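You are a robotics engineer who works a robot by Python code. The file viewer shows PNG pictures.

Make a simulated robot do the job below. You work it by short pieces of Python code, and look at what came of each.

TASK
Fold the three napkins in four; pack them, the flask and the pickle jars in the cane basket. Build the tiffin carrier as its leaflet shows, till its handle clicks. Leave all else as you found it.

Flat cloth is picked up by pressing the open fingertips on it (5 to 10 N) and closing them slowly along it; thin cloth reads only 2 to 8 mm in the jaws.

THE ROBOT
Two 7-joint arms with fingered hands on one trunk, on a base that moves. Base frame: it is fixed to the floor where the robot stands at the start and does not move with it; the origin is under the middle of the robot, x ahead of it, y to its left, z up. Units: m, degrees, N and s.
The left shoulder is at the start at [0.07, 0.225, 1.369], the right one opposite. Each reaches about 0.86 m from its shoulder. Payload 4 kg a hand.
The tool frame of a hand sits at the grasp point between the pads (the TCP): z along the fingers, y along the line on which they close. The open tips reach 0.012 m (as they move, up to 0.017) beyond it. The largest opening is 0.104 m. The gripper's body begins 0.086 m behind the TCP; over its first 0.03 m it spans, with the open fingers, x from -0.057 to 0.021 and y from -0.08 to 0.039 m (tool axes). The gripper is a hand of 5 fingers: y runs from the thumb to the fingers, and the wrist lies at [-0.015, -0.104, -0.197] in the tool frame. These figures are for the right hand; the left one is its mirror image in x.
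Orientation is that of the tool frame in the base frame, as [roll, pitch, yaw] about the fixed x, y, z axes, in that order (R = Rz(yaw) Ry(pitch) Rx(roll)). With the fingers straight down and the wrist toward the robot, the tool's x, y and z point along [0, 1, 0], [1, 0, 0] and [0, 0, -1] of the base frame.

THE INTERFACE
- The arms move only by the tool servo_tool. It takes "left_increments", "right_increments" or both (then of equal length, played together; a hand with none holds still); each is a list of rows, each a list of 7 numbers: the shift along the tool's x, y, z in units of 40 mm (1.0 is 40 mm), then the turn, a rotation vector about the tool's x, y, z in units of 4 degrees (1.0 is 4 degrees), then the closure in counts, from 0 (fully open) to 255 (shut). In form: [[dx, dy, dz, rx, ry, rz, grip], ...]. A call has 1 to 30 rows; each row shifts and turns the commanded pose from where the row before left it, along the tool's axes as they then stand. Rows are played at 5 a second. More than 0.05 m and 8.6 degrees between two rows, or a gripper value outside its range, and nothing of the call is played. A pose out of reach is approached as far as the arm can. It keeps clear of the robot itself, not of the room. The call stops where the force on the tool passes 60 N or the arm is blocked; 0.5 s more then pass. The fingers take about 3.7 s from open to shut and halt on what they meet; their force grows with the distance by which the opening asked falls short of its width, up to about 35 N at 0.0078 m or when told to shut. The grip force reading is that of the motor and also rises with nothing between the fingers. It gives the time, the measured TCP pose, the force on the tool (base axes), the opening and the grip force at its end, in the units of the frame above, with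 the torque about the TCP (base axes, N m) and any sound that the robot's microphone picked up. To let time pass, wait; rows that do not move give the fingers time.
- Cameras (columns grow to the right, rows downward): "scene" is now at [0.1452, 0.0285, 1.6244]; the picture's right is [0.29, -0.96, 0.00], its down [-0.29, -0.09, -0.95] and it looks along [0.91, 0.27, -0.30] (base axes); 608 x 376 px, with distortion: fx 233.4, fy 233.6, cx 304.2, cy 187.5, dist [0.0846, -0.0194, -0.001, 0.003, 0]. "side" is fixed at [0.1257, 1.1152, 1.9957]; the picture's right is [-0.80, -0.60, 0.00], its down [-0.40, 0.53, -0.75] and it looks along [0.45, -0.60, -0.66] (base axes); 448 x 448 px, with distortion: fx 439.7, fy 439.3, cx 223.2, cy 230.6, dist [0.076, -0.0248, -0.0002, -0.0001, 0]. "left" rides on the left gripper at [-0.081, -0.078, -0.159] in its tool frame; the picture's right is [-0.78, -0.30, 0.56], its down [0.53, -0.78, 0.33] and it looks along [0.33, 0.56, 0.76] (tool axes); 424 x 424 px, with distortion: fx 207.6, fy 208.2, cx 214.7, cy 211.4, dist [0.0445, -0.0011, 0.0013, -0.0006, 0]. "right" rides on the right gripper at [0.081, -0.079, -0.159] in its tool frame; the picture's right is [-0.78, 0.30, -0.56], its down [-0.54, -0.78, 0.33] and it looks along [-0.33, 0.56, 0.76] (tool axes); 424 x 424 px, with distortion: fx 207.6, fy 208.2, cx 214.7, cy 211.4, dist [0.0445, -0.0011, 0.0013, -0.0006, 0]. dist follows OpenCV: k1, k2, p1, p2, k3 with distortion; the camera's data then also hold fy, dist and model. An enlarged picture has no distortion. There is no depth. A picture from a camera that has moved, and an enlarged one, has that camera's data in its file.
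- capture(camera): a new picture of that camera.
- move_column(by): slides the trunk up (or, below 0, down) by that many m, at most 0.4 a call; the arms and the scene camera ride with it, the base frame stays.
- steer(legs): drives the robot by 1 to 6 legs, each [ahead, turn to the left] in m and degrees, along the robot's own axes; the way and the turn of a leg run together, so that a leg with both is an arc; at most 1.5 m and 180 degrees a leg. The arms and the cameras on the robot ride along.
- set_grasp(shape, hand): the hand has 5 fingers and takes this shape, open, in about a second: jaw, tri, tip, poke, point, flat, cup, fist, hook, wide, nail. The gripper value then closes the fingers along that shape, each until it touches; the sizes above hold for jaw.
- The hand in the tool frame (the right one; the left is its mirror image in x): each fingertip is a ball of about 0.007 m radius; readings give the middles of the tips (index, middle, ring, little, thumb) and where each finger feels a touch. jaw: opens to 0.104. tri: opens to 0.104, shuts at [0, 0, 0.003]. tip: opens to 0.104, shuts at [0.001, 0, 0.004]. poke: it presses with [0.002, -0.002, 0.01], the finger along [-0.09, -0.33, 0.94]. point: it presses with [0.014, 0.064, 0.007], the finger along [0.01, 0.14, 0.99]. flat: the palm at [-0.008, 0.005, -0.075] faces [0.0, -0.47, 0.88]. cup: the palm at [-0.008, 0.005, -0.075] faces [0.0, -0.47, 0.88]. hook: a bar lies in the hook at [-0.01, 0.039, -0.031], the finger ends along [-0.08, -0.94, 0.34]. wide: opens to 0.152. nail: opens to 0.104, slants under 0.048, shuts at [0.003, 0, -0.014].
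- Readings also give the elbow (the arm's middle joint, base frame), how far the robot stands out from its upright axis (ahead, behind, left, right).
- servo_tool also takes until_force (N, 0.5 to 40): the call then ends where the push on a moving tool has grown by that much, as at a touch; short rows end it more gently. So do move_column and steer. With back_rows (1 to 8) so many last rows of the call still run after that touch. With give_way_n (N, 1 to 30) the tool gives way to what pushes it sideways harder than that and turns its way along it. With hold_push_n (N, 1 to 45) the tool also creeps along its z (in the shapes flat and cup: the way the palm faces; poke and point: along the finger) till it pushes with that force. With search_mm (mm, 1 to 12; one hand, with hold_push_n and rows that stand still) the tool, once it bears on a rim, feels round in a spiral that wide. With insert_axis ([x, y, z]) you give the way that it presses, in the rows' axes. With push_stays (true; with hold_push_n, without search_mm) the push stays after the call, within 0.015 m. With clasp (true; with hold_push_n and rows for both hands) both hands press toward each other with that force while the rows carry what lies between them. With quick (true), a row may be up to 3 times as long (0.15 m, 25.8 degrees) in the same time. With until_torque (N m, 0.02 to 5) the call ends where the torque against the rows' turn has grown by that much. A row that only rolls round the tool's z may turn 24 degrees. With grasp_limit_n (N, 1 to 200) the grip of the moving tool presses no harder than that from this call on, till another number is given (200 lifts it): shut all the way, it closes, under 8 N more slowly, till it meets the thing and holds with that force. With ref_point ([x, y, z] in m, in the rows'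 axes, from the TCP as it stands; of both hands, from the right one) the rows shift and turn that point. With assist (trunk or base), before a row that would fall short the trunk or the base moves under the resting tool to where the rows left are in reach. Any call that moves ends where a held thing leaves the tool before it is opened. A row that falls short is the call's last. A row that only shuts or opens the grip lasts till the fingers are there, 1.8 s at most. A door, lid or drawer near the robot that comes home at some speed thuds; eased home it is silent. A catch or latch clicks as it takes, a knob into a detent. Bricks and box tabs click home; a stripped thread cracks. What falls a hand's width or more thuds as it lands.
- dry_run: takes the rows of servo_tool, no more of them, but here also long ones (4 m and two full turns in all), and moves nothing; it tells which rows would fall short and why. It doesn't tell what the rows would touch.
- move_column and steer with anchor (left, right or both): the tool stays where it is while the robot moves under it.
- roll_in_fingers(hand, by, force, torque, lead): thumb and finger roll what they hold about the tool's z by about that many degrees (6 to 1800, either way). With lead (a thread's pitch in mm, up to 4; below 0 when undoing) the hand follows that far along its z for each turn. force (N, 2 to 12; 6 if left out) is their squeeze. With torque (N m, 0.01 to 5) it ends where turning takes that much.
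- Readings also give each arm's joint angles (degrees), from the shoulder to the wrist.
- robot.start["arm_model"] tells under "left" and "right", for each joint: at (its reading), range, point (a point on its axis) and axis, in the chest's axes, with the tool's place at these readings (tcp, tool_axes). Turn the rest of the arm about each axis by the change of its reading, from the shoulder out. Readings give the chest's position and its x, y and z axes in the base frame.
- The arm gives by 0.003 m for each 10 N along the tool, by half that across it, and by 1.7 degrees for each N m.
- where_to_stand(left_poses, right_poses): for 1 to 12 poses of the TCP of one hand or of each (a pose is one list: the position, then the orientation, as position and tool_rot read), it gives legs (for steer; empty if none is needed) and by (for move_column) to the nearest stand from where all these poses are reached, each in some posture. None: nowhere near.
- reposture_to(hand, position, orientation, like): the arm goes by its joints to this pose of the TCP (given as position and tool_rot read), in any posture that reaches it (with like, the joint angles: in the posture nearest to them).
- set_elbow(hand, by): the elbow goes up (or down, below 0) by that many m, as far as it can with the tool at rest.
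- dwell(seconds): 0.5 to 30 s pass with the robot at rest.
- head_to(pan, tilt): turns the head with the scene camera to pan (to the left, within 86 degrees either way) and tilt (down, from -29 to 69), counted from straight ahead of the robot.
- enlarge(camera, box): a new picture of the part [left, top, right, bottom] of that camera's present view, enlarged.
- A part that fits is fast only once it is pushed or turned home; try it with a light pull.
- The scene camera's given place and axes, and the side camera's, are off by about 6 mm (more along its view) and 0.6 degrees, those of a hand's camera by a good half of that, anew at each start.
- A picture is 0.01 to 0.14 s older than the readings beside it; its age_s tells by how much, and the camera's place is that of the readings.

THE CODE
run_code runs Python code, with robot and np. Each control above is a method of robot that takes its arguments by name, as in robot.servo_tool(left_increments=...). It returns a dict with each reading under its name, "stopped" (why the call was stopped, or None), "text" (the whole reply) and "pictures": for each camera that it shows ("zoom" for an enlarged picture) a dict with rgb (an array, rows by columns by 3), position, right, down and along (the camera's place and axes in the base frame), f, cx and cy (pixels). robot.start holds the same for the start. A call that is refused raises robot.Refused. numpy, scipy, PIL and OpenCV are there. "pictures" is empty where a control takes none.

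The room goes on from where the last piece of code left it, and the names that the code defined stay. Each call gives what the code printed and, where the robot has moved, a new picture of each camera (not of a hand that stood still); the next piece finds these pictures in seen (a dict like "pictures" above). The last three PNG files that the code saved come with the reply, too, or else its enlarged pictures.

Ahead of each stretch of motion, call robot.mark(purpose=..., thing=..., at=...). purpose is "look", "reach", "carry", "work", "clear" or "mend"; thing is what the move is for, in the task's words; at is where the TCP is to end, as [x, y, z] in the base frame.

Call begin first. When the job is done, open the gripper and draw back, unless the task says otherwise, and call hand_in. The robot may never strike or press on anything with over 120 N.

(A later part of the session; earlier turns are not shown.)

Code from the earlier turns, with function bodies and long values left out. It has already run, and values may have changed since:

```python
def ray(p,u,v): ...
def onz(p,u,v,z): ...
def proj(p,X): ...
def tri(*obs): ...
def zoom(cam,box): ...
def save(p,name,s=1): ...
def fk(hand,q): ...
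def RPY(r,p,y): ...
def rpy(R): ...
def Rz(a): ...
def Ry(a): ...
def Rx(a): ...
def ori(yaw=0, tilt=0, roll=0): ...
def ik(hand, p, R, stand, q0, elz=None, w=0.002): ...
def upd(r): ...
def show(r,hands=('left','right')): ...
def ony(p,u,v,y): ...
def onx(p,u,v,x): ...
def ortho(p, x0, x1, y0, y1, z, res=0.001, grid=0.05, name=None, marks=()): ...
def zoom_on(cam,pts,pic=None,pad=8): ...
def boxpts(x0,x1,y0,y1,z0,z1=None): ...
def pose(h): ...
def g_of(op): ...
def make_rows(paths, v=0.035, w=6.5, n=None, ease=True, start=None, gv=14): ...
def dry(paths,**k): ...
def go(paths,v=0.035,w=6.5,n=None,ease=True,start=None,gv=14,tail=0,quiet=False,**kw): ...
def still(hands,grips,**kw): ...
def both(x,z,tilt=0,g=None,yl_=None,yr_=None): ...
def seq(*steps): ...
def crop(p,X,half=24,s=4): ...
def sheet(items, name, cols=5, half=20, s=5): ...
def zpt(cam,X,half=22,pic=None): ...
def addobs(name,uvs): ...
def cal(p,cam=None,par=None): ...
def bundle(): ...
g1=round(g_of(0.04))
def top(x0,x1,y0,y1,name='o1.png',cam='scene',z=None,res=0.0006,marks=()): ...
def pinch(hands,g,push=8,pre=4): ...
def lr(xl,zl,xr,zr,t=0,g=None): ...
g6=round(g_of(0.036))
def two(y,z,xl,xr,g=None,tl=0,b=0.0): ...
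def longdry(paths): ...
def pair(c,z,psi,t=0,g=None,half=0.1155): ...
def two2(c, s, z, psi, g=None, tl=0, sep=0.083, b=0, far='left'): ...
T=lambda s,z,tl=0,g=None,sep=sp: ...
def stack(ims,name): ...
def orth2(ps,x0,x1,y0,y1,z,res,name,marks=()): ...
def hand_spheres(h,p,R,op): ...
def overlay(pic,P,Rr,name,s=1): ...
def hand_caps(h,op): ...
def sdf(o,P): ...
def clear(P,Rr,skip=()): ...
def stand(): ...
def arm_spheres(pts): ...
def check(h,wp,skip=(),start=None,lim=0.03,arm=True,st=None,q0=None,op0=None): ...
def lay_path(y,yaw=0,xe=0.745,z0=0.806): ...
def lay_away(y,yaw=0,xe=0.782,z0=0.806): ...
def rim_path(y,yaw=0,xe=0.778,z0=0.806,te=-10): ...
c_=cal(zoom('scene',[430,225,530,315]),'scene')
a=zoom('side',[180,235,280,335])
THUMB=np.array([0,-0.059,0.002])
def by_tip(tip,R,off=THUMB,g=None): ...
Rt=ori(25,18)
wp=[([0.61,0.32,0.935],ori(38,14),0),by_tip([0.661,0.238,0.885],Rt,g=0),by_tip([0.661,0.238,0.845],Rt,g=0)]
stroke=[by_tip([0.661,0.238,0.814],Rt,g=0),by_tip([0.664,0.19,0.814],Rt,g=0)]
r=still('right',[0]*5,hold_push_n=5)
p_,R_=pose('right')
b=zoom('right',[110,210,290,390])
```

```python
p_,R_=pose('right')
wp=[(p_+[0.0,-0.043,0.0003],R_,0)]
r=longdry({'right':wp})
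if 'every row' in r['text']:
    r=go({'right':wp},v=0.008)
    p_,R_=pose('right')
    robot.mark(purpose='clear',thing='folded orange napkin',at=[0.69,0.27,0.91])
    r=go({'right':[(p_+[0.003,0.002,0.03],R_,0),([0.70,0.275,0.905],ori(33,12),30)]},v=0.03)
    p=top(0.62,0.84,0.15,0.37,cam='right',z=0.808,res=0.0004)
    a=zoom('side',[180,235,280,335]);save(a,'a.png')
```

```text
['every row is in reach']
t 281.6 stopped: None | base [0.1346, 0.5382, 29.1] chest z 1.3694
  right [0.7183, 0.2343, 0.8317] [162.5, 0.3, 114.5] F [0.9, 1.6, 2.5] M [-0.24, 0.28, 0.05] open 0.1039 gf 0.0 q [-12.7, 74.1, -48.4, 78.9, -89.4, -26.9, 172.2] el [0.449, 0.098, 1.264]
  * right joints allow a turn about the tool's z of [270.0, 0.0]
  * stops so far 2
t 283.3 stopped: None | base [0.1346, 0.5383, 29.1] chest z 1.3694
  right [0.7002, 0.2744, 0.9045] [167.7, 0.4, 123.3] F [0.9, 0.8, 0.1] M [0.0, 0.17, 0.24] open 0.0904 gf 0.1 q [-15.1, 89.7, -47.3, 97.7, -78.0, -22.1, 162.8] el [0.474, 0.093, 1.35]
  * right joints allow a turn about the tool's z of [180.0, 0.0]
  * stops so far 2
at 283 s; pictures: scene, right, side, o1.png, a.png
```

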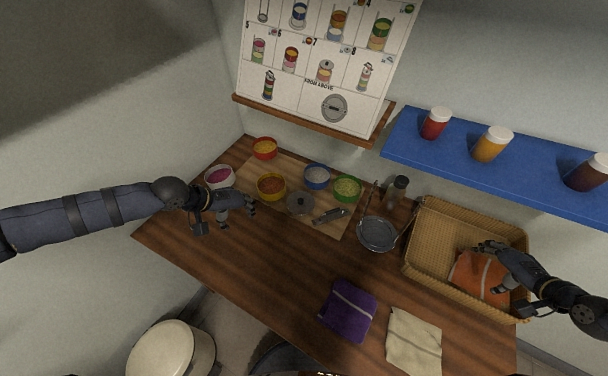

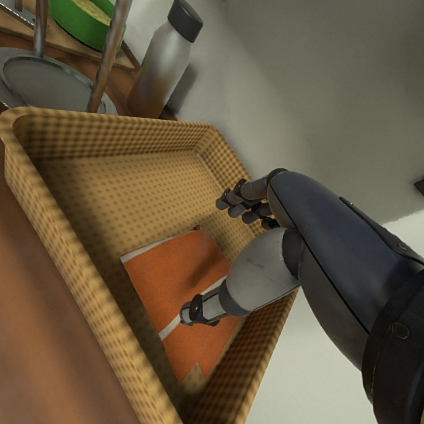

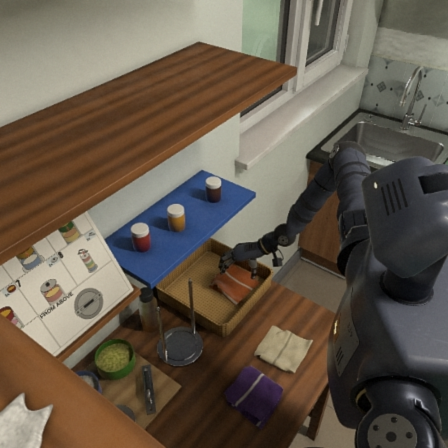

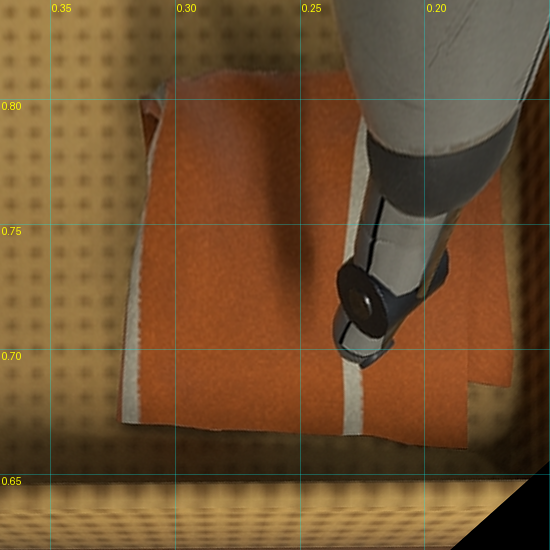

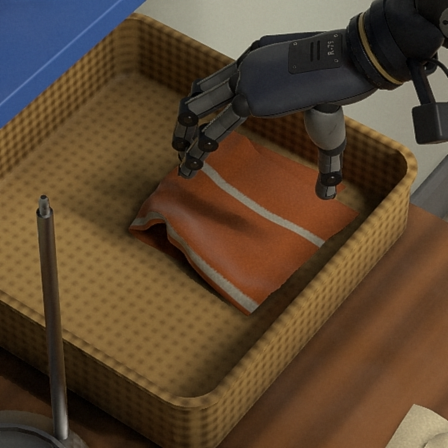

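```python
g8=round(g_of(0.031))
pk=np.array([0.444,0.498]);yw=88
pick=[([0.58,0.36,0.93],ori(55,6),120),([0.46,0.48,0.885],ori(82,3),g8),([*pk,0.85],ori(yw,2.6),g8),([*pk,0.819],ori(yw,2.6),g8)]
yL=0.381
def rim_path(y,yaw=0,xe=0.778,z0=0.806,te=-10,roll=0):
    dz=z0-0.806
    W=[(0.585,0.940,4),(0.625,0.925,0),(0.665,0.908,-3),(0.705,0.878+0.3*dz,-6),(0.742,0.846+0.8*dz,-8),(xe,0.828+dz,te)]
    return [([x,y,z],ori(yaw,t,roll)) for x,z,t in W]
carry=[([0.446,0.505,0.885],ori(yw-3,3),255),([0.475,0.47,0.955],ori(55,5)),([0.535,0.395,0.965],ori(12,5,4))]
check('right',pick+carry+rim_path(yL,4,roll=9),lim=0.045,q0=[10,55,-38,100,20,-40,50]);r=longdry({'right':pick+carry+rim_path(yL,4,roll=9)})
robot.mark(purpose='reach',thing='folded purple napkin',at=[*pk,0.815])
r=go({'right':pick[:3]},v=0.033)
p=top(0.34,0.56,0.42,0.66,cam='right',res=0.0005)
```

```text
{'table': (0.007, [0.444, 0.498, 0.819]), 'bkF': (0.031, [0.694, 0.278, 0.908]), 'bkfloor': (0.008, [0.778, 0.381, 0.828]), 'rodR': (0.033, [0.778, 0.381, 0.828]), 'arm:blue': (0.038, [0.778, 0.381, 0.828])} ik miss 0.0001 q [ 31.  62. -68.  76.  48. -28.  60.]
['every row is in reach']
t 286.9 stopped: None | base [0.1346, 0.5383, 29.1] chest z 1.3694
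  right [0.4443, 0.4989, 0.8514] [177.1, -0.3, 177.8] F [-0.6, 1.1, -1.3] M [0.18, 0.02, 0.19] open 0.0314 gf 0.0 q [9.1, 66.9, -74.2, 118.9, 11.7, -18.5, 22.7] el [0.474, 0.133, 1.225]
  * right joints allow a turn about the tool's z of [150.0, -30.0]
  * stops so far 2
at 287 s; pictures: scene, right, side, o1.png
```

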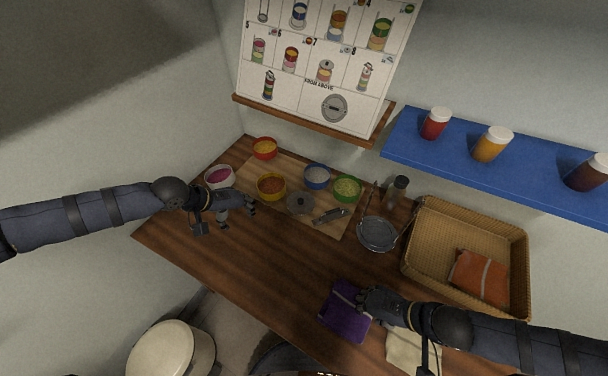

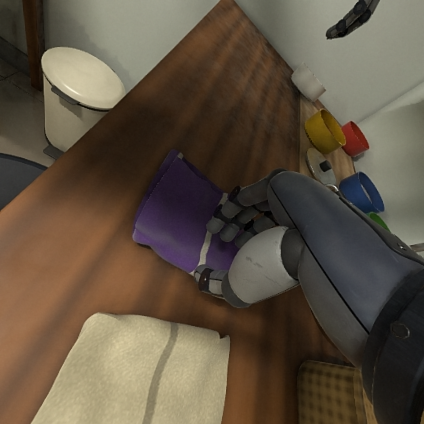

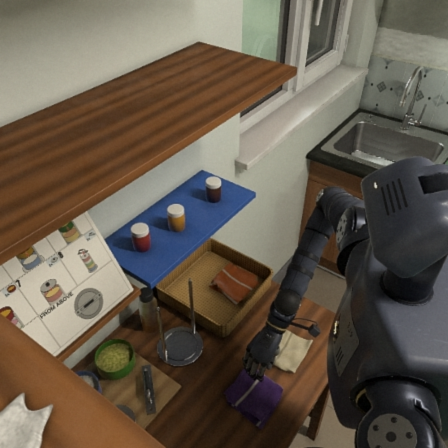

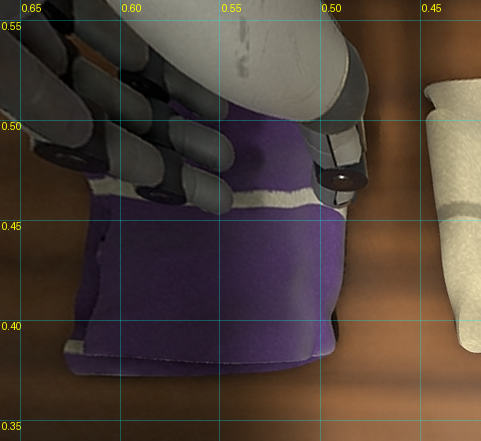

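```python
r=go({'right':[([0.443,0.499,0.818],ori(yw,2.6),g8)]},v=0.02,quiet=True)
r=pinch('right',g8,push=10)
b=zoom('right',[110,150,290,330])
```

```text
touch [([0.4423, 0.4994, 0.8129], [-3.2, 1.1, 11.1])]
t 291.9 stopped: None | base [0.1346, 0.5383, 29.1] chest z 1.3694
  right [0.4429, 0.4987, 0.8131] [177.4, 0.0, 178.4] F [-1.2, 1.4, 7.2] M [-0.34, -0.2, 0.01] open 0.0 gf 35.2 q [8.0, 62.2, -74.6, 111.4, 10.0, -15.5, 21.5] el [0.468, 0.144, 1.201]
  * left_mean force [0.0, 0.01, -0.31]
  * right_mean force [-2.05, 0.91, 8.26]
  * right_touch [None, None, None, None, [0.0033, -0.0166, 0.0117]]
  * right joints allow a turn about the tool's z of [120.0, -40.0]
  * stops so far 2
[[[0.0064, 0.0028, 0.0035], [-0.0095, 0.002, 0.0041], [-0.0272, -0.0013, 0.0005], [-0.0422, 0.0016, -0.0117], [0.0007, -0.01, 0.0041]]]
at 292 s; pictures: scene, right, side, 354_zoom.png
```

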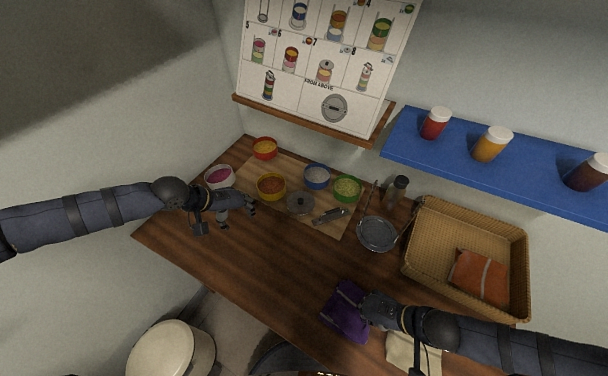

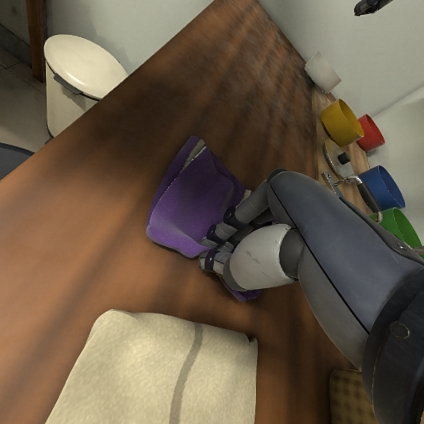

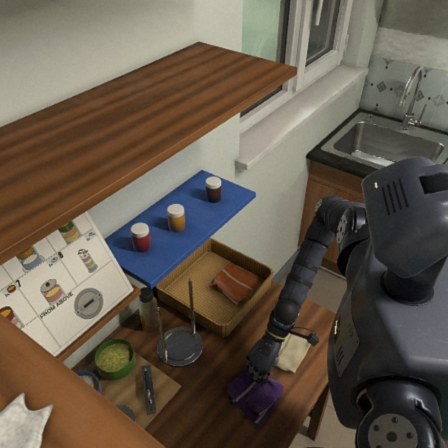

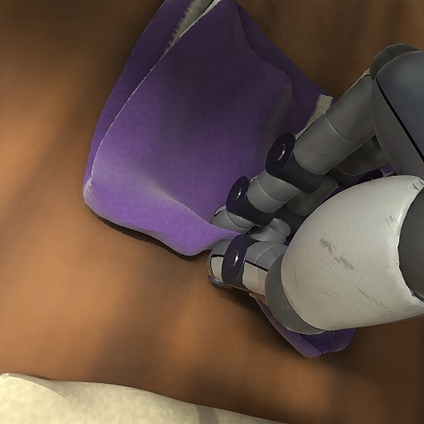

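```python
robot.mark(purpose='carry',thing='folded purple napkin to the basket',at=[0.778,yL,0.828])
carry=[([0.444,0.515,0.885],ori(yw-2,3),255),([0.46,0.50,0.965],ori(65,4)),([0.505,0.43,0.982],ori(25,4,3)),([0.555,yL+0.003,0.968],ori(5,4,7))]
r=go({'right':carry},v=0.03)
a=zoom('side',[215,260,315,360]);b=zoom('right',[110,170,300,360])
```

```text
t 294.2 stopped: None | base [0.1346, 0.5383, 29.1] chest z 1.3694
  right [0.4729, 0.4817, 0.9699] [175.6, -1.0, 141.7] F [-1.6, 0.7, -1.7] M [0.11, -0.14, 0.04] open 0.0 gf 34.5 q [-13.8, 77.4, -49.5, 143.8, -14.0, -47.1, 71.6] el [0.454, 0.095, 1.282]
  * right hand out of reach, approached as far as the arm can row 9 (row 9: joint 4 at its end (1 is at the shoulder); short by 0.004 m and 2.0 degrees)
  * right joints allow a turn about the tool's z of [0.0, -30.0]
  * stops so far 2
at 294 s; pictures: scene, right, side, 357_zoom.png, 358_zoom.png
```

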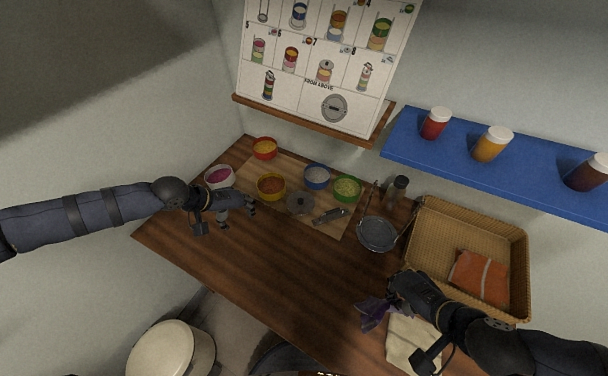

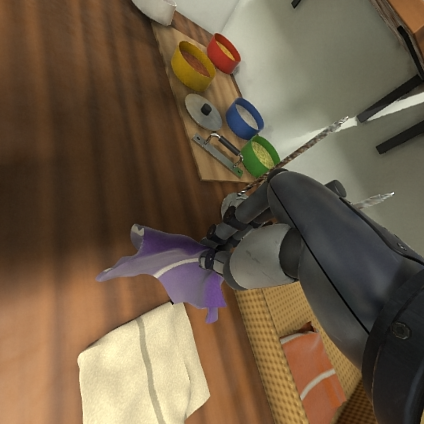

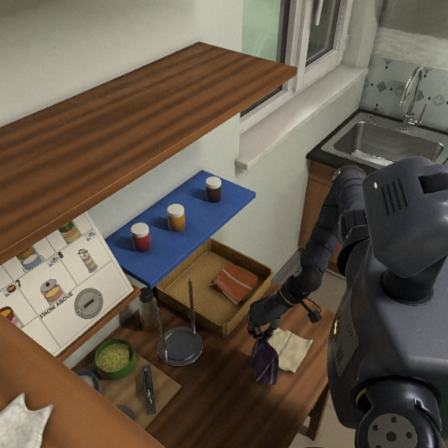

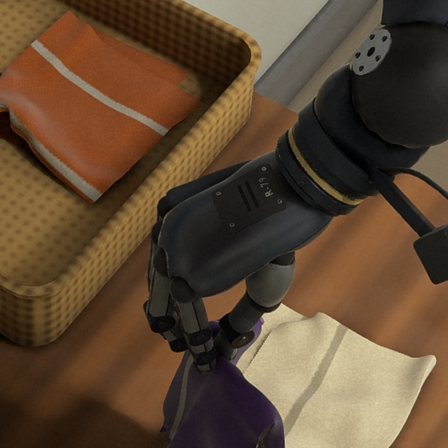

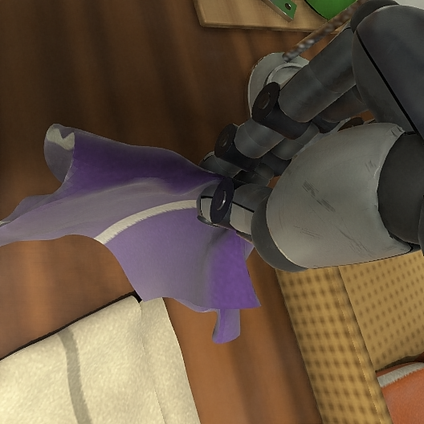

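```python
carry=[([0.525,0.43,0.965],ori(28,8,2)),([0.565,yL+0.003,0.955],ori(8,7,6))]
wp=carry+rim_path(yL,4,roll=9)[0:]
wp[2]=([0.592,yL,0.938],ori(4,5,9))
r=dry({'right':wp},v=0.025)
check('right',wp,lim=0.04,q0=[10,55,-38,120,0,-50,60])
if 'every row' in r['text']:
    r=go({'right':wp},v=0.02)
    c_=cal(zoom('scene',[400,205,520,310]),'scene');save(c_,'c.png')
    b=zoom('right',[0,150,274,424]);save(b,'b.png')
```

```text
19 rows: every row is in reach
right fingertips at the last pose, as now bent (base frame): [[0.779, 0.386, 0.824], [0.78, 0.371, 0.821], [0.778, 0.353, 0.823], [0.784, 0.337, 0.832], [0.767, 0.379, 0.825]]
{'table': (0.014, [0.778, 0.381, 0.828]), 'bkfloor': (0.008, [0.778, 0.381, 0.828]), 'rodR': (0.033, [0.778, 0.381, 0.828])} ik miss 0.0024 q [ 21.  60. -52.  76.  48. -33.  52.]
t 299.9 stopped: None | base [0.1346, 0.5383, 29.1] chest z 1.3692
  right [0.7768, 0.3803, 0.8282] [-170.2, -9.0, 93.9] F [-1.0, 2.6, -2.1] M [-0.17, -0.1, 0.02] open 0.0 gf 35.0 q [20.2, 60.0, -52.0, 76.3, 47.0, -32.6, 52.9] el [0.504, 0.17, 1.206]
  * right joints allow a turn about the tool's z of [110.0, -10.0]
  * stops so far 2
at 300 s; pictures: scene, right, side, c.png, b.png
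```

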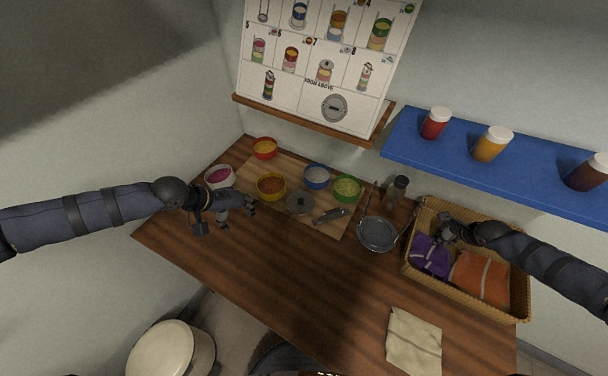

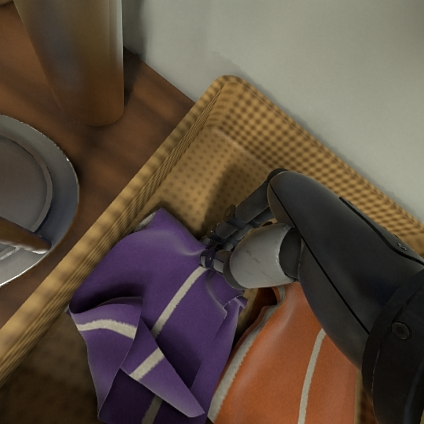

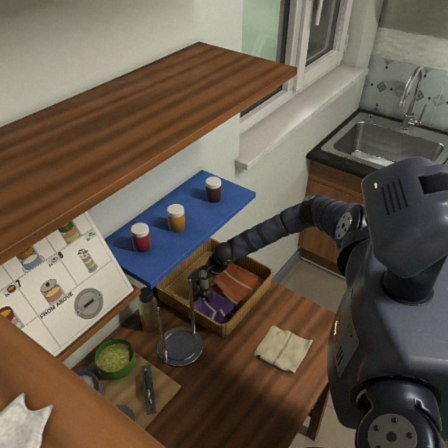

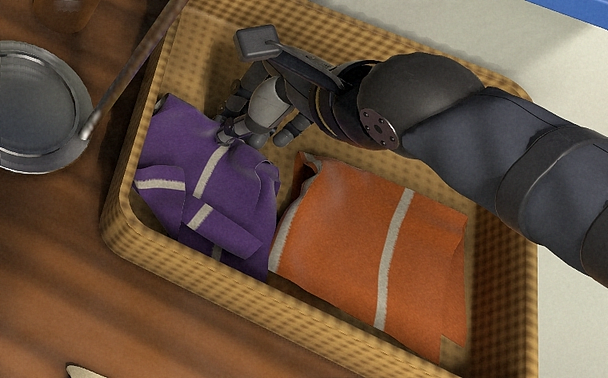

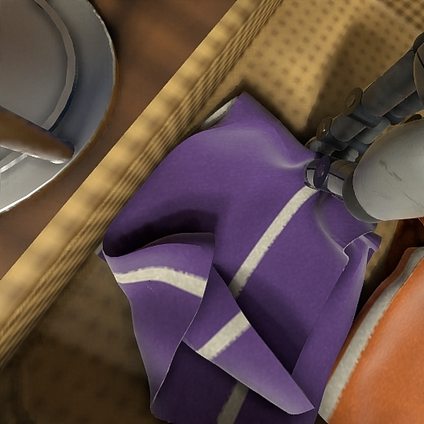

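```python
robot.mark(purpose='mend',thing='folded purple napkin (lay it again)',at=[0.782,0.367,0.828])
yL=0.366
out=[([0.73,0.375,0.90],ori(3,-3,6)),([0.675,0.368,0.985],ori(2,0,3)),([0.60,yL,0.995],ori(0,2,2)),([0.575,yL,0.965],ori(0,2,2))]
r=dry({'right':out},v=0.025);check('right',out,lim=0.04)
if 'every row' in r['text']:
    r=go({'right':out},v=0.025)
    a=zoom('side',[200,260,300,360]);b=zoom('right',[110,170,300,360]);c_=zoom('scene',[370,230,490,330])
```

```text
15 rows: every row is in reach
right fingertips at the last pose, as now bent (base frame): [[0.58, 0.372, 0.961], [0.579, 0.356, 0.96], [0.574, 0.339, 0.964], [0.577, 0.323, 0.976], [0.567, 0.367, 0.962]]
{'table': (0.023, [0.772, 0.38, 0.836]), 'bkfloor': (0.017, [0.772, 0.38, 0.836]), 'rodR': (0.033, [0.772, 0.38, 0.836])} ik miss 0.0 q [ -6.  88. -53. 138.  -6. -66. 117.]
t 303.4 stopped: None | base [0.1346, 0.5383, 29.1] chest z 1.3692
  right [0.5756, 0.3665, 0.9653] [178.3, -2.0, 90.1] F [-0.6, 0.4, -2.0] M [0.0, -0.13, 0.15] open 0.0 gf 35.4 q [-8.1, 88.2, -50.8, 138.1, -5.1, -66.0, 116.9] el [0.474, 0.094, 1.342]
  * right joints allow a turn about the tool's z of [80.0, -70.0]
  * stops so far 2
at 303 s; pictures: scene, right, side, 367_zoom.png, 368_zoom.png, 369_zoom.png
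```

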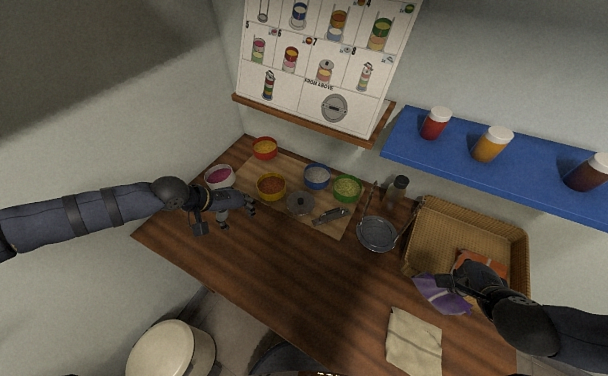

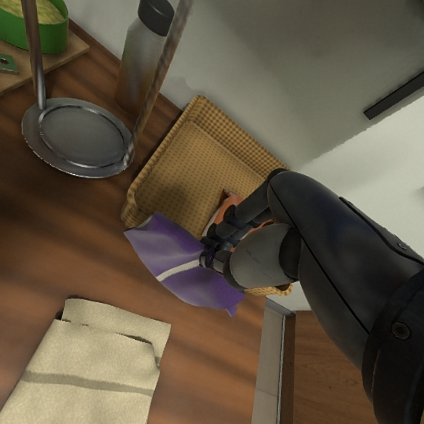

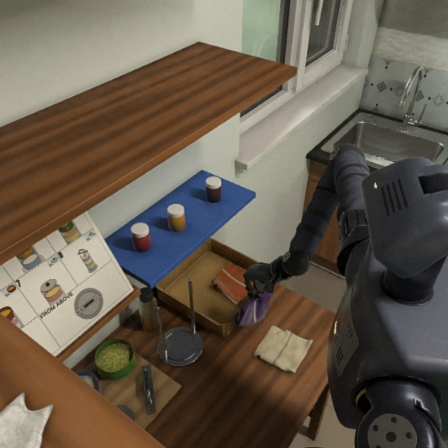

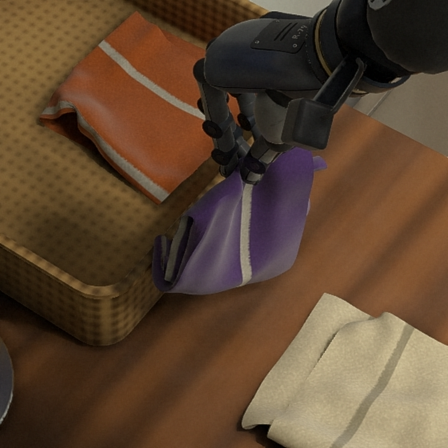

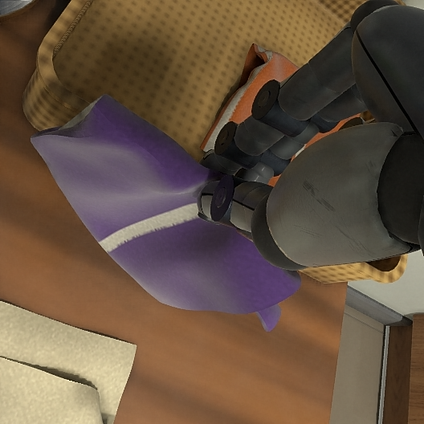

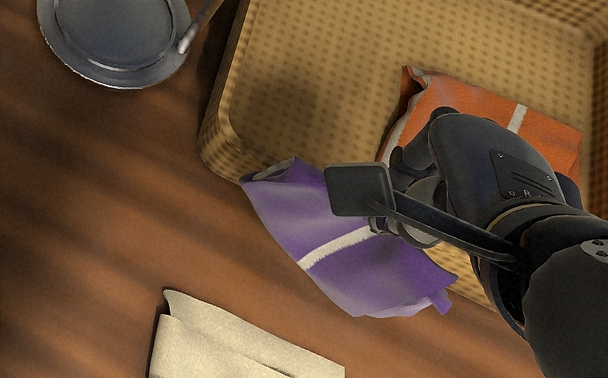

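```python
def rim_path(y,yaw=0,xe=0.785,z0=0.806,te=-8,roll=0):
    dz=z0-0.806
    W=[(0.61,0.94,3),(0.66,0.925,2),(0.70,0.908,1),(0.735,0.895+0.3*dz,0),(0.758,0.866+0.7*dz,-3),(0.775,0.842+dz,-6),(xe,0.828+dz,te)]
    return [([x,y,z],ori(yaw,t,roll)) for x,z,t in W]
wp=rim_path(yL,0,roll=4)
r=dry({'right':wp},v=0.025);check('right',wp,lim=0.04)
if 'every row' in r['text']:
    r=go({'right':wp},v=0.016)
    c_=cal(zoom('scene',[400,205,520,310]),'scene');save(c_,'c.png')
    b=zoom('right',[0,150,274,424]);save(b,'b.png')
```

```text
13 rows: every row is in reach
right fingertips at the last pose, as now bent (base frame): [[0.789, 0.371, 0.824], [0.787, 0.355, 0.822], [0.784, 0.337, 0.827], [0.789, 0.322, 0.837], [0.776, 0.365, 0.827]]
{'table': (0.015, [0.785, 0.366, 0.828]), 'bkfloor': (0.009, [0.785, 0.366, 0.828]), 'rodR': (0.028, [0.779, 0.366, 0.836])} ik miss 0.0 q [ 22.  60. -55.  77.  37. -37.  64.]
t 310.9 stopped: None | base [0.1346, 0.5383, 29.1] chest z 1.3686
  right [0.7851, 0.3638, 0.8288] [-172.4, -3.9, 89.7] F [0.2, 3.0, -1.3] M [-0.28, -0.08, -0.01] open 0.0 gf 34.8 q [21.7, 60.4, -54.5, 77.7, 36.0, -37.2, 65.2] el [0.508, 0.171, 1.209]
  * right joints allow a turn about the tool's z of [110.0, -20.0]
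  * stops so far 2
at 311 s; pictures: scene, right, side, c.png, b.png
```

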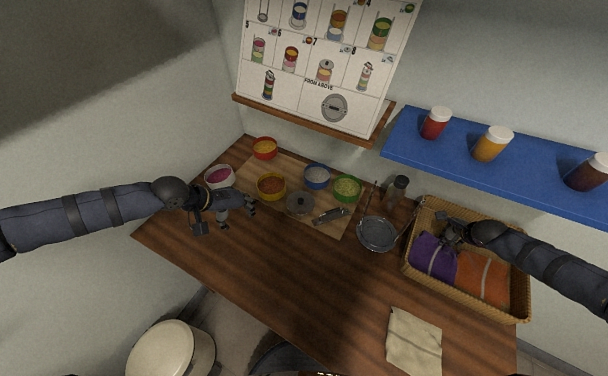

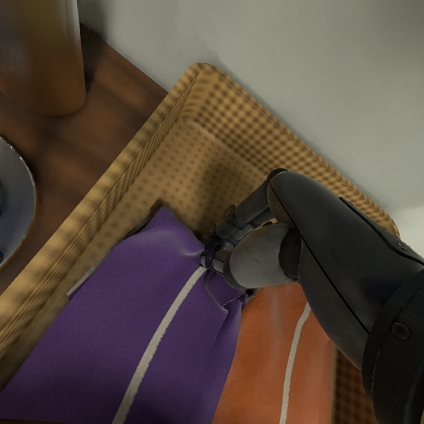

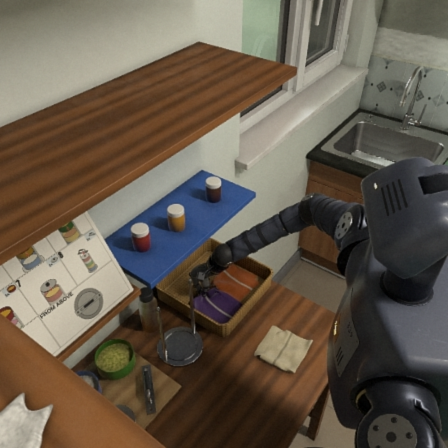

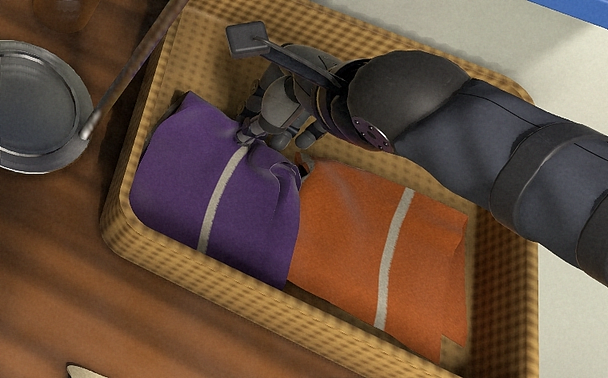

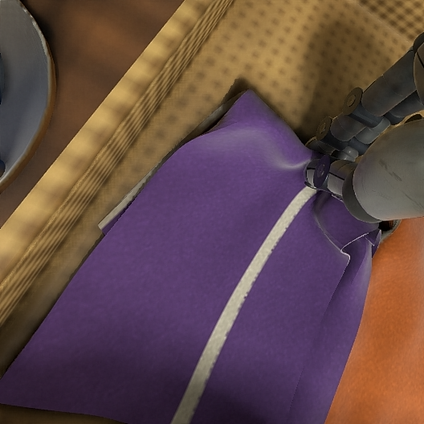

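```python
p=top(0.62,0.84,0.27,0.47,cam='right',z=0.808,res=0.0004)
a=zoom('side',[175,265,255,345]);save(a,'a.png',1.2)
b=zoom('right',[30,230,130,330]);save(b,'b.png')
```

```text
at 311 s; pictures: o1.png, a.png, b.png
```

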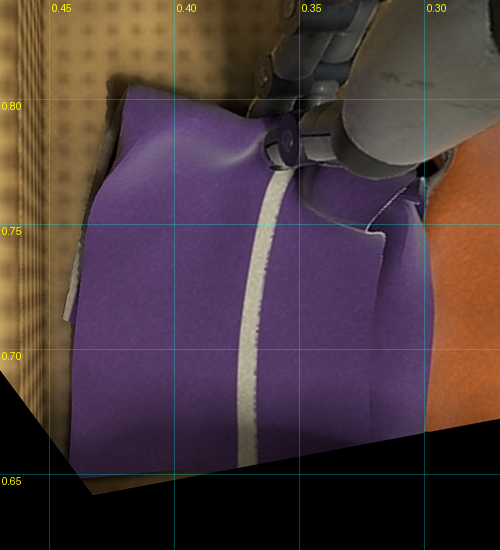

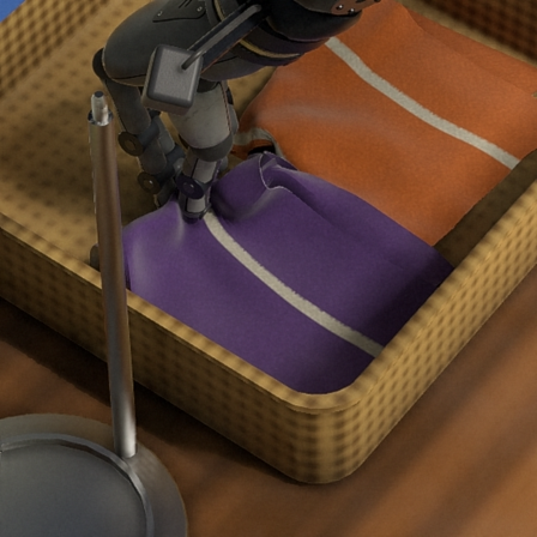

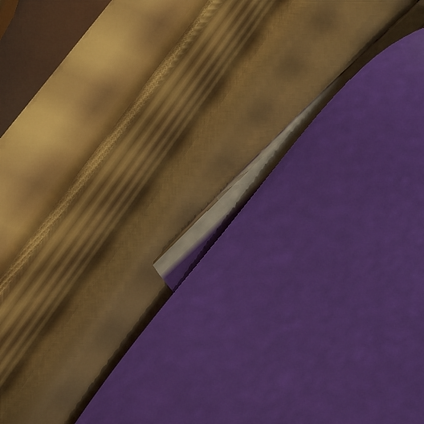

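```python
robot.mark(purpose='mend',thing='folded purple napkin (even up its halves)',at=[0.795,0.364,0.86])
r=go({'right':[([0.79,0.364,0.831],ori(0,-7,3),g1),([0.792,0.364,0.862],ori(0,0,0),g1)]},v=0.02)
p=top(0.62,0.86,0.27,0.47,cam='right',z=0.808,res=0.0004)
a=zoom('side',[175,260,255,340]);save(a,'a.png',1.2)
c_=cal(zoom('scene',[400,215,490,295]),'scene');ortho(c_,0.62,0.86,0.27,0.47,0.808,res=0.0004,name='o2.png')
```

```text
t 314.1 stopped: None | base [0.1346, 0.5383, 29.1] chest z 1.3686
  right [0.792, 0.3637, 0.8616] [-179.7, 0.2, 90.0] F [-1.1, 1.2, -2.2] M [-0.12, -0.43, 0.0] open 0.0405 gf 0.1 q [18.6, 62.8, -51.0, 86.5, 21.1, -43.6, 75.6] el [0.501, 0.158, 1.217]
  * right joints allow a turn about the tool's z of [140.0, -30.0]
  * stops so far 2
at 314 s; pictures: scene, right, side, o1.png, a.png, o2.png
```

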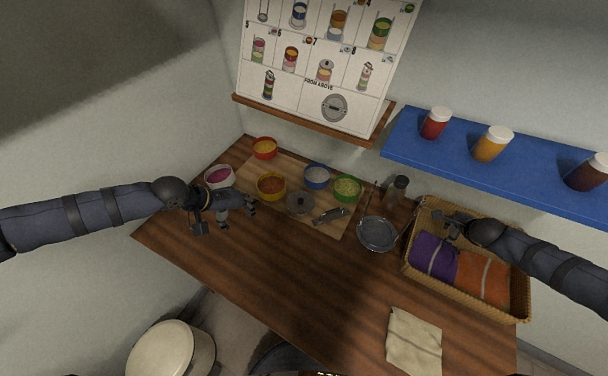

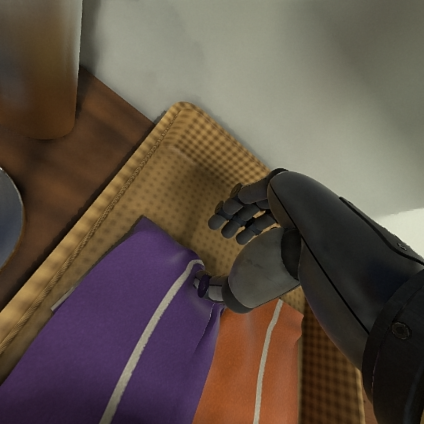

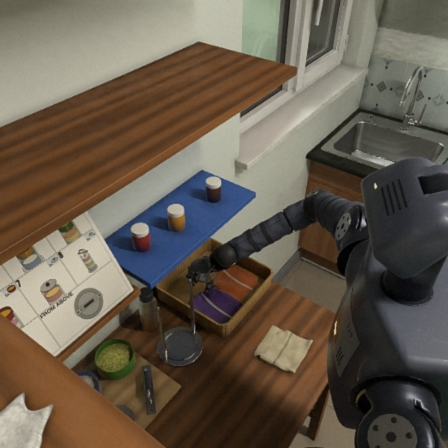

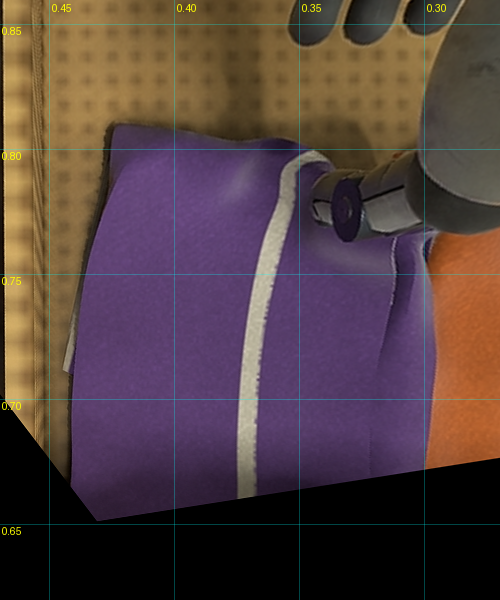

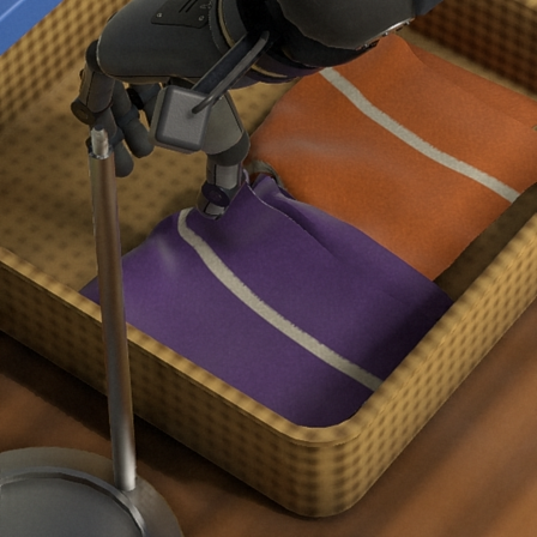

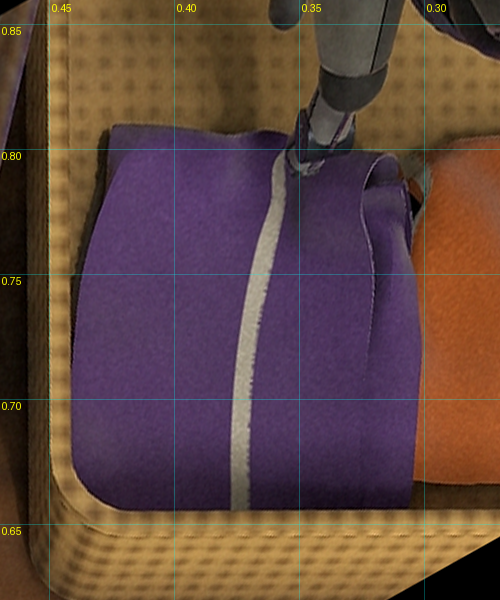

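```python
r=go({'right':[([0.793,0.364,0.84],ori(0,-0.5),g8),([0.793,0.364,0.822],ori(0,-0.5),g8)]},v=0.015,quiet=True)
r=pinch('right',g8,push=8)
p=top(0.62,0.86,0.27,0.47,cam='right',z=0.808,res=0.0004)
c_=cal(zoom('scene',[400,215,490,295]),'scene');ortho(c_,0.62,0.86,0.27,0.47,0.808,res=0.0004,name='o2.png')
```

```text
touch [([0.7931, 0.3647, 0.817], [-1.8, 0.1, 9.7])]
t 319.0 stopped: None | base [0.1346, 0.5383, 29.1] chest z 1.369
  right [0.7932, 0.3654, 0.8165] [-179.6, -0.4, 90.1] F [-1.6, 1.6, 7.5] M [-0.21, -0.14, -0.04] open 0.0 gf 35.2 q [18.8, 57.0, -52.9, 76.9, 18.1, -37.8, 76.0] el [0.5, 0.179, 1.19]
  * left_mean force [-0.31, -0.29, 0.23]
  * right_mean force [-1.86, 1.6, 5.92]
  * right_touch [None, [-0.0078, -0.0011, 0.0126], None, None, None]
  * right joints allow a turn about the tool's z of [110.0, -30.0]
  * stops so far 2
[[[0.0061, 0.0011, 0.0047], [-0.0123, 0.0008, 0.0043], [-0.0271, 0.0005, 0.0007], [-0.0418, 0.0019, -0.0128], [-0.0001, -0.0131, 0.0018]]]
at 319 s; pictures: scene, right, side, o1.png, o2.png
```

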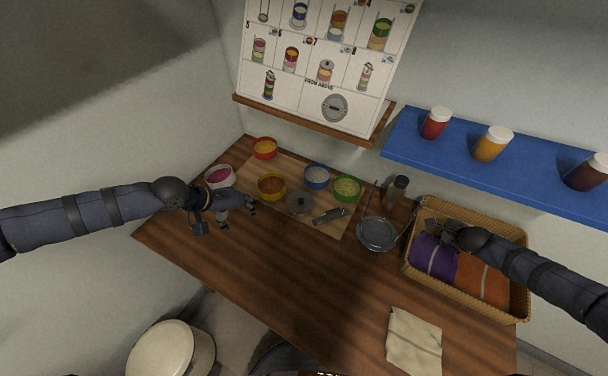

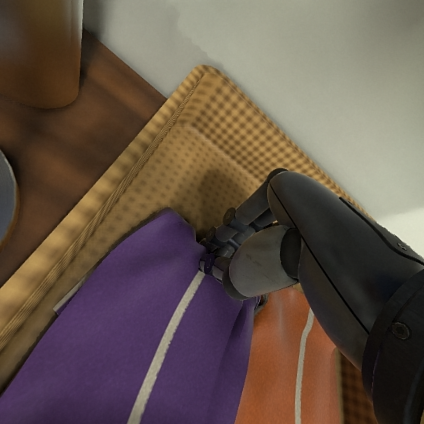

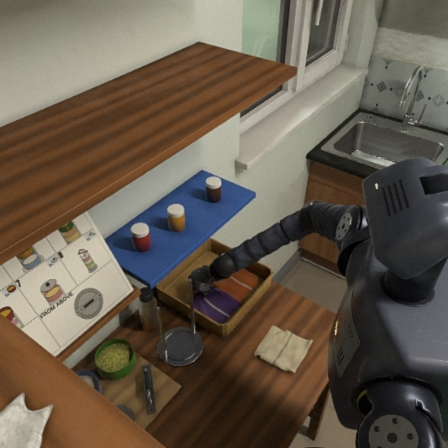

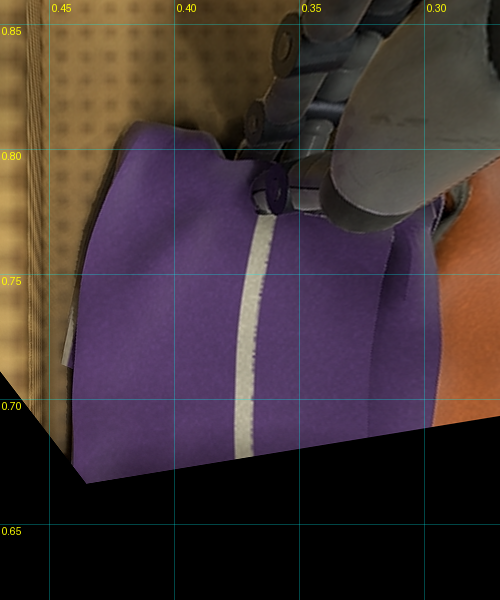

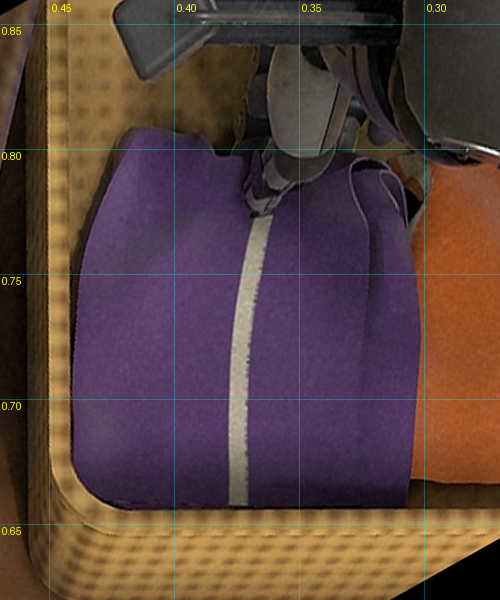

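```python
Rt=ori(12,15);TH=np.array([0,-0.027,0.003])
p_,R_=pose('right')
wp=[(p_+[0.003,0,0.012],R_,g1),by_tip([0.762,0.373,0.85],ori(8,10),TH,g1),by_tip([0.758,0.375,0.83],Rt,TH,g1),by_tip([0.758,0.375,0.817],Rt,TH,g1)]
stroke=[by_tip([0.81,0.375,0.814],Rt,TH,g1)]
check('right',wp+stroke,lim=0.03);r=dry({'right':wp+stroke},v=0.02)
r=go({'right':wp},v=0.018,quiet=True)
r=still('right',[g1]*4,hold_push_n=4)
p_,R_=pose('right');print('thumb',p_+R_@np.array(r['right_fingertips'][4]))
r=go({'right':[(p_+[0.026,0,0],R_,g1)]},v=0.008)
p=top(0.62,0.86,0.27,0.47,cam='right',z=0.808,res=0.0004)
c_=cal(zoom('scene',[400,215,490,295]),'scene');ortho(c_,0.62,0.86,0.27,0.47,0.808,res=0.0004,name='o2.png')
```

```text
{'table': (0.005, [0.794, 0.365, 0.817]), 'bkB': (0.025, [0.835, 0.38, 0.824]), 'bkfloor': (-0.001, [0.794, 0.365, 0.817]), 'rodR': (0.017, [0.794, 0.365, 0.817])} ik miss 0.0 q [ 14.  53. -46.  71. -12. -23.  88.]
16 rows: every row is in reach
right fingertips at the last pose, as now bent (base frame): [[0.835, 0.386, 0.815], [0.839, 0.368, 0.815], [0.84, 0.353, 0.819], [0.842, 0.338, 0.832], [0.823, 0.377, 0.814]]
t 325.3 stopped: None | base [0.1346, 0.5383, 29.1] chest z 1.3689
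  right [0.7822, 0.3795, 0.8251] [165.3, 0.1, 102.0] F [-2.3, 1.7, 4.1] M [-0.11, 0.08, -0.05] open 0.0393 gf 0.1 q [4.0, 55.9, -41.9, 82.7, -18.5, -29.2, 93.7] el [0.46, 0.159, 1.174]
  * left_mean force [0.03, -0.17, -0.28]
  * right_mean force [-2.35, 1.03, 4.83]
  * right joints allow a turn about the tool's z of [190.0, -310.0]
  * stops so far 2
thumb [0.7561 0.3743 0.8151]
t 326.8 stopped: None | base [0.1346, 0.5383, 29.1] chest z 1.3689
  right [0.8071, 0.3796, 0.8251] [165.3, 0.1, 102.1] F [-1.5, 0.1, 2.9] M [0.06, 0.1, 0.05] open 0.0403 gf 0.0 q [8.8, 54.8, -43.7, 77.6, -14.8, -26.2, 90.4] el [0.472, 0.17, 1.172]
  * right joints allow a turn about the tool's z of [180.0, -130.0]
  * stops so far 2
at 327 s; pictures: scene, right, side, o1.png, o2.png
```

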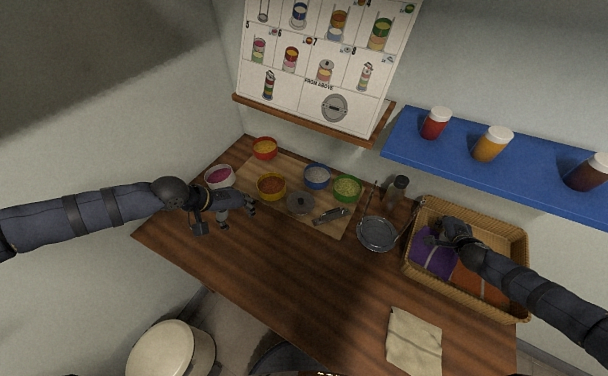

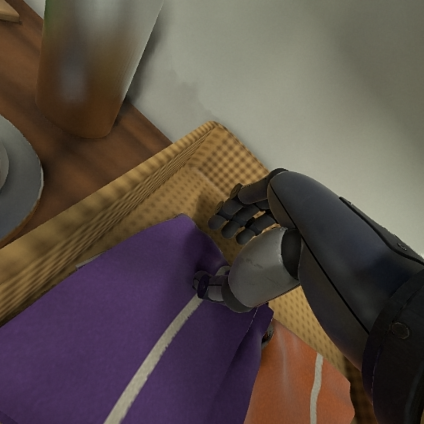

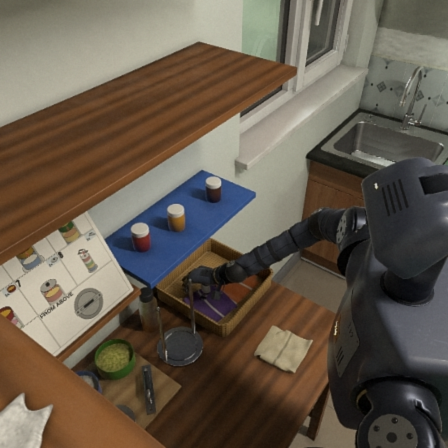

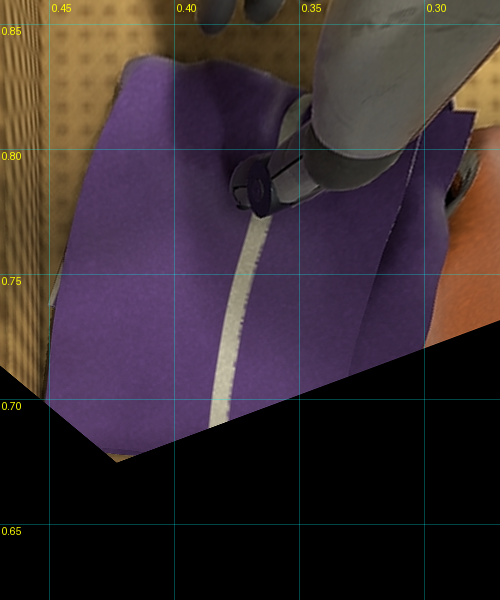

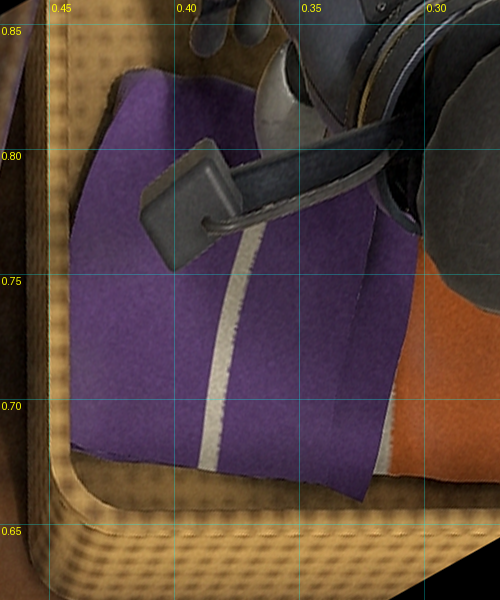

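```python
p_,R_=pose('right')
r=go({'right':[(p_+[0.002,0,0.0028],R_,g1),(p_+[0.028,-0.002,0.0028],R_,g1)]},v=0.008)
p=top(0.66,0.90,0.27,0.47,cam='right',z=0.808,res=0.0004)
c_=cal(zoom('scene',[400,210,490,290]),'scene');ortho(c_,0.64,0.88,0.27,0.47,0.808,res=0.0004,name='o2.png')
```

```text
t 328.3 stopped: None | base [0.1346, 0.5383, 29.1] chest z 1.3689
  right [0.8354, 0.3773, 0.8262] [165.3, 0.1, 102.1] F [-0.7, 0.9, -2.4] M [0.14, -0.34, 0.07] open 0.0402 gf 0.0 q [13.9, 53.6, -45.9, 71.6, -11.0, -22.8, 86.9] el [0.486, 0.183, 1.171]
  * right joints allow a turn about the tool's z of [140.0, -90.0]
  * stops so far 2
at 328 s; pictures: scene, right, side, o1.png, o2.png
```

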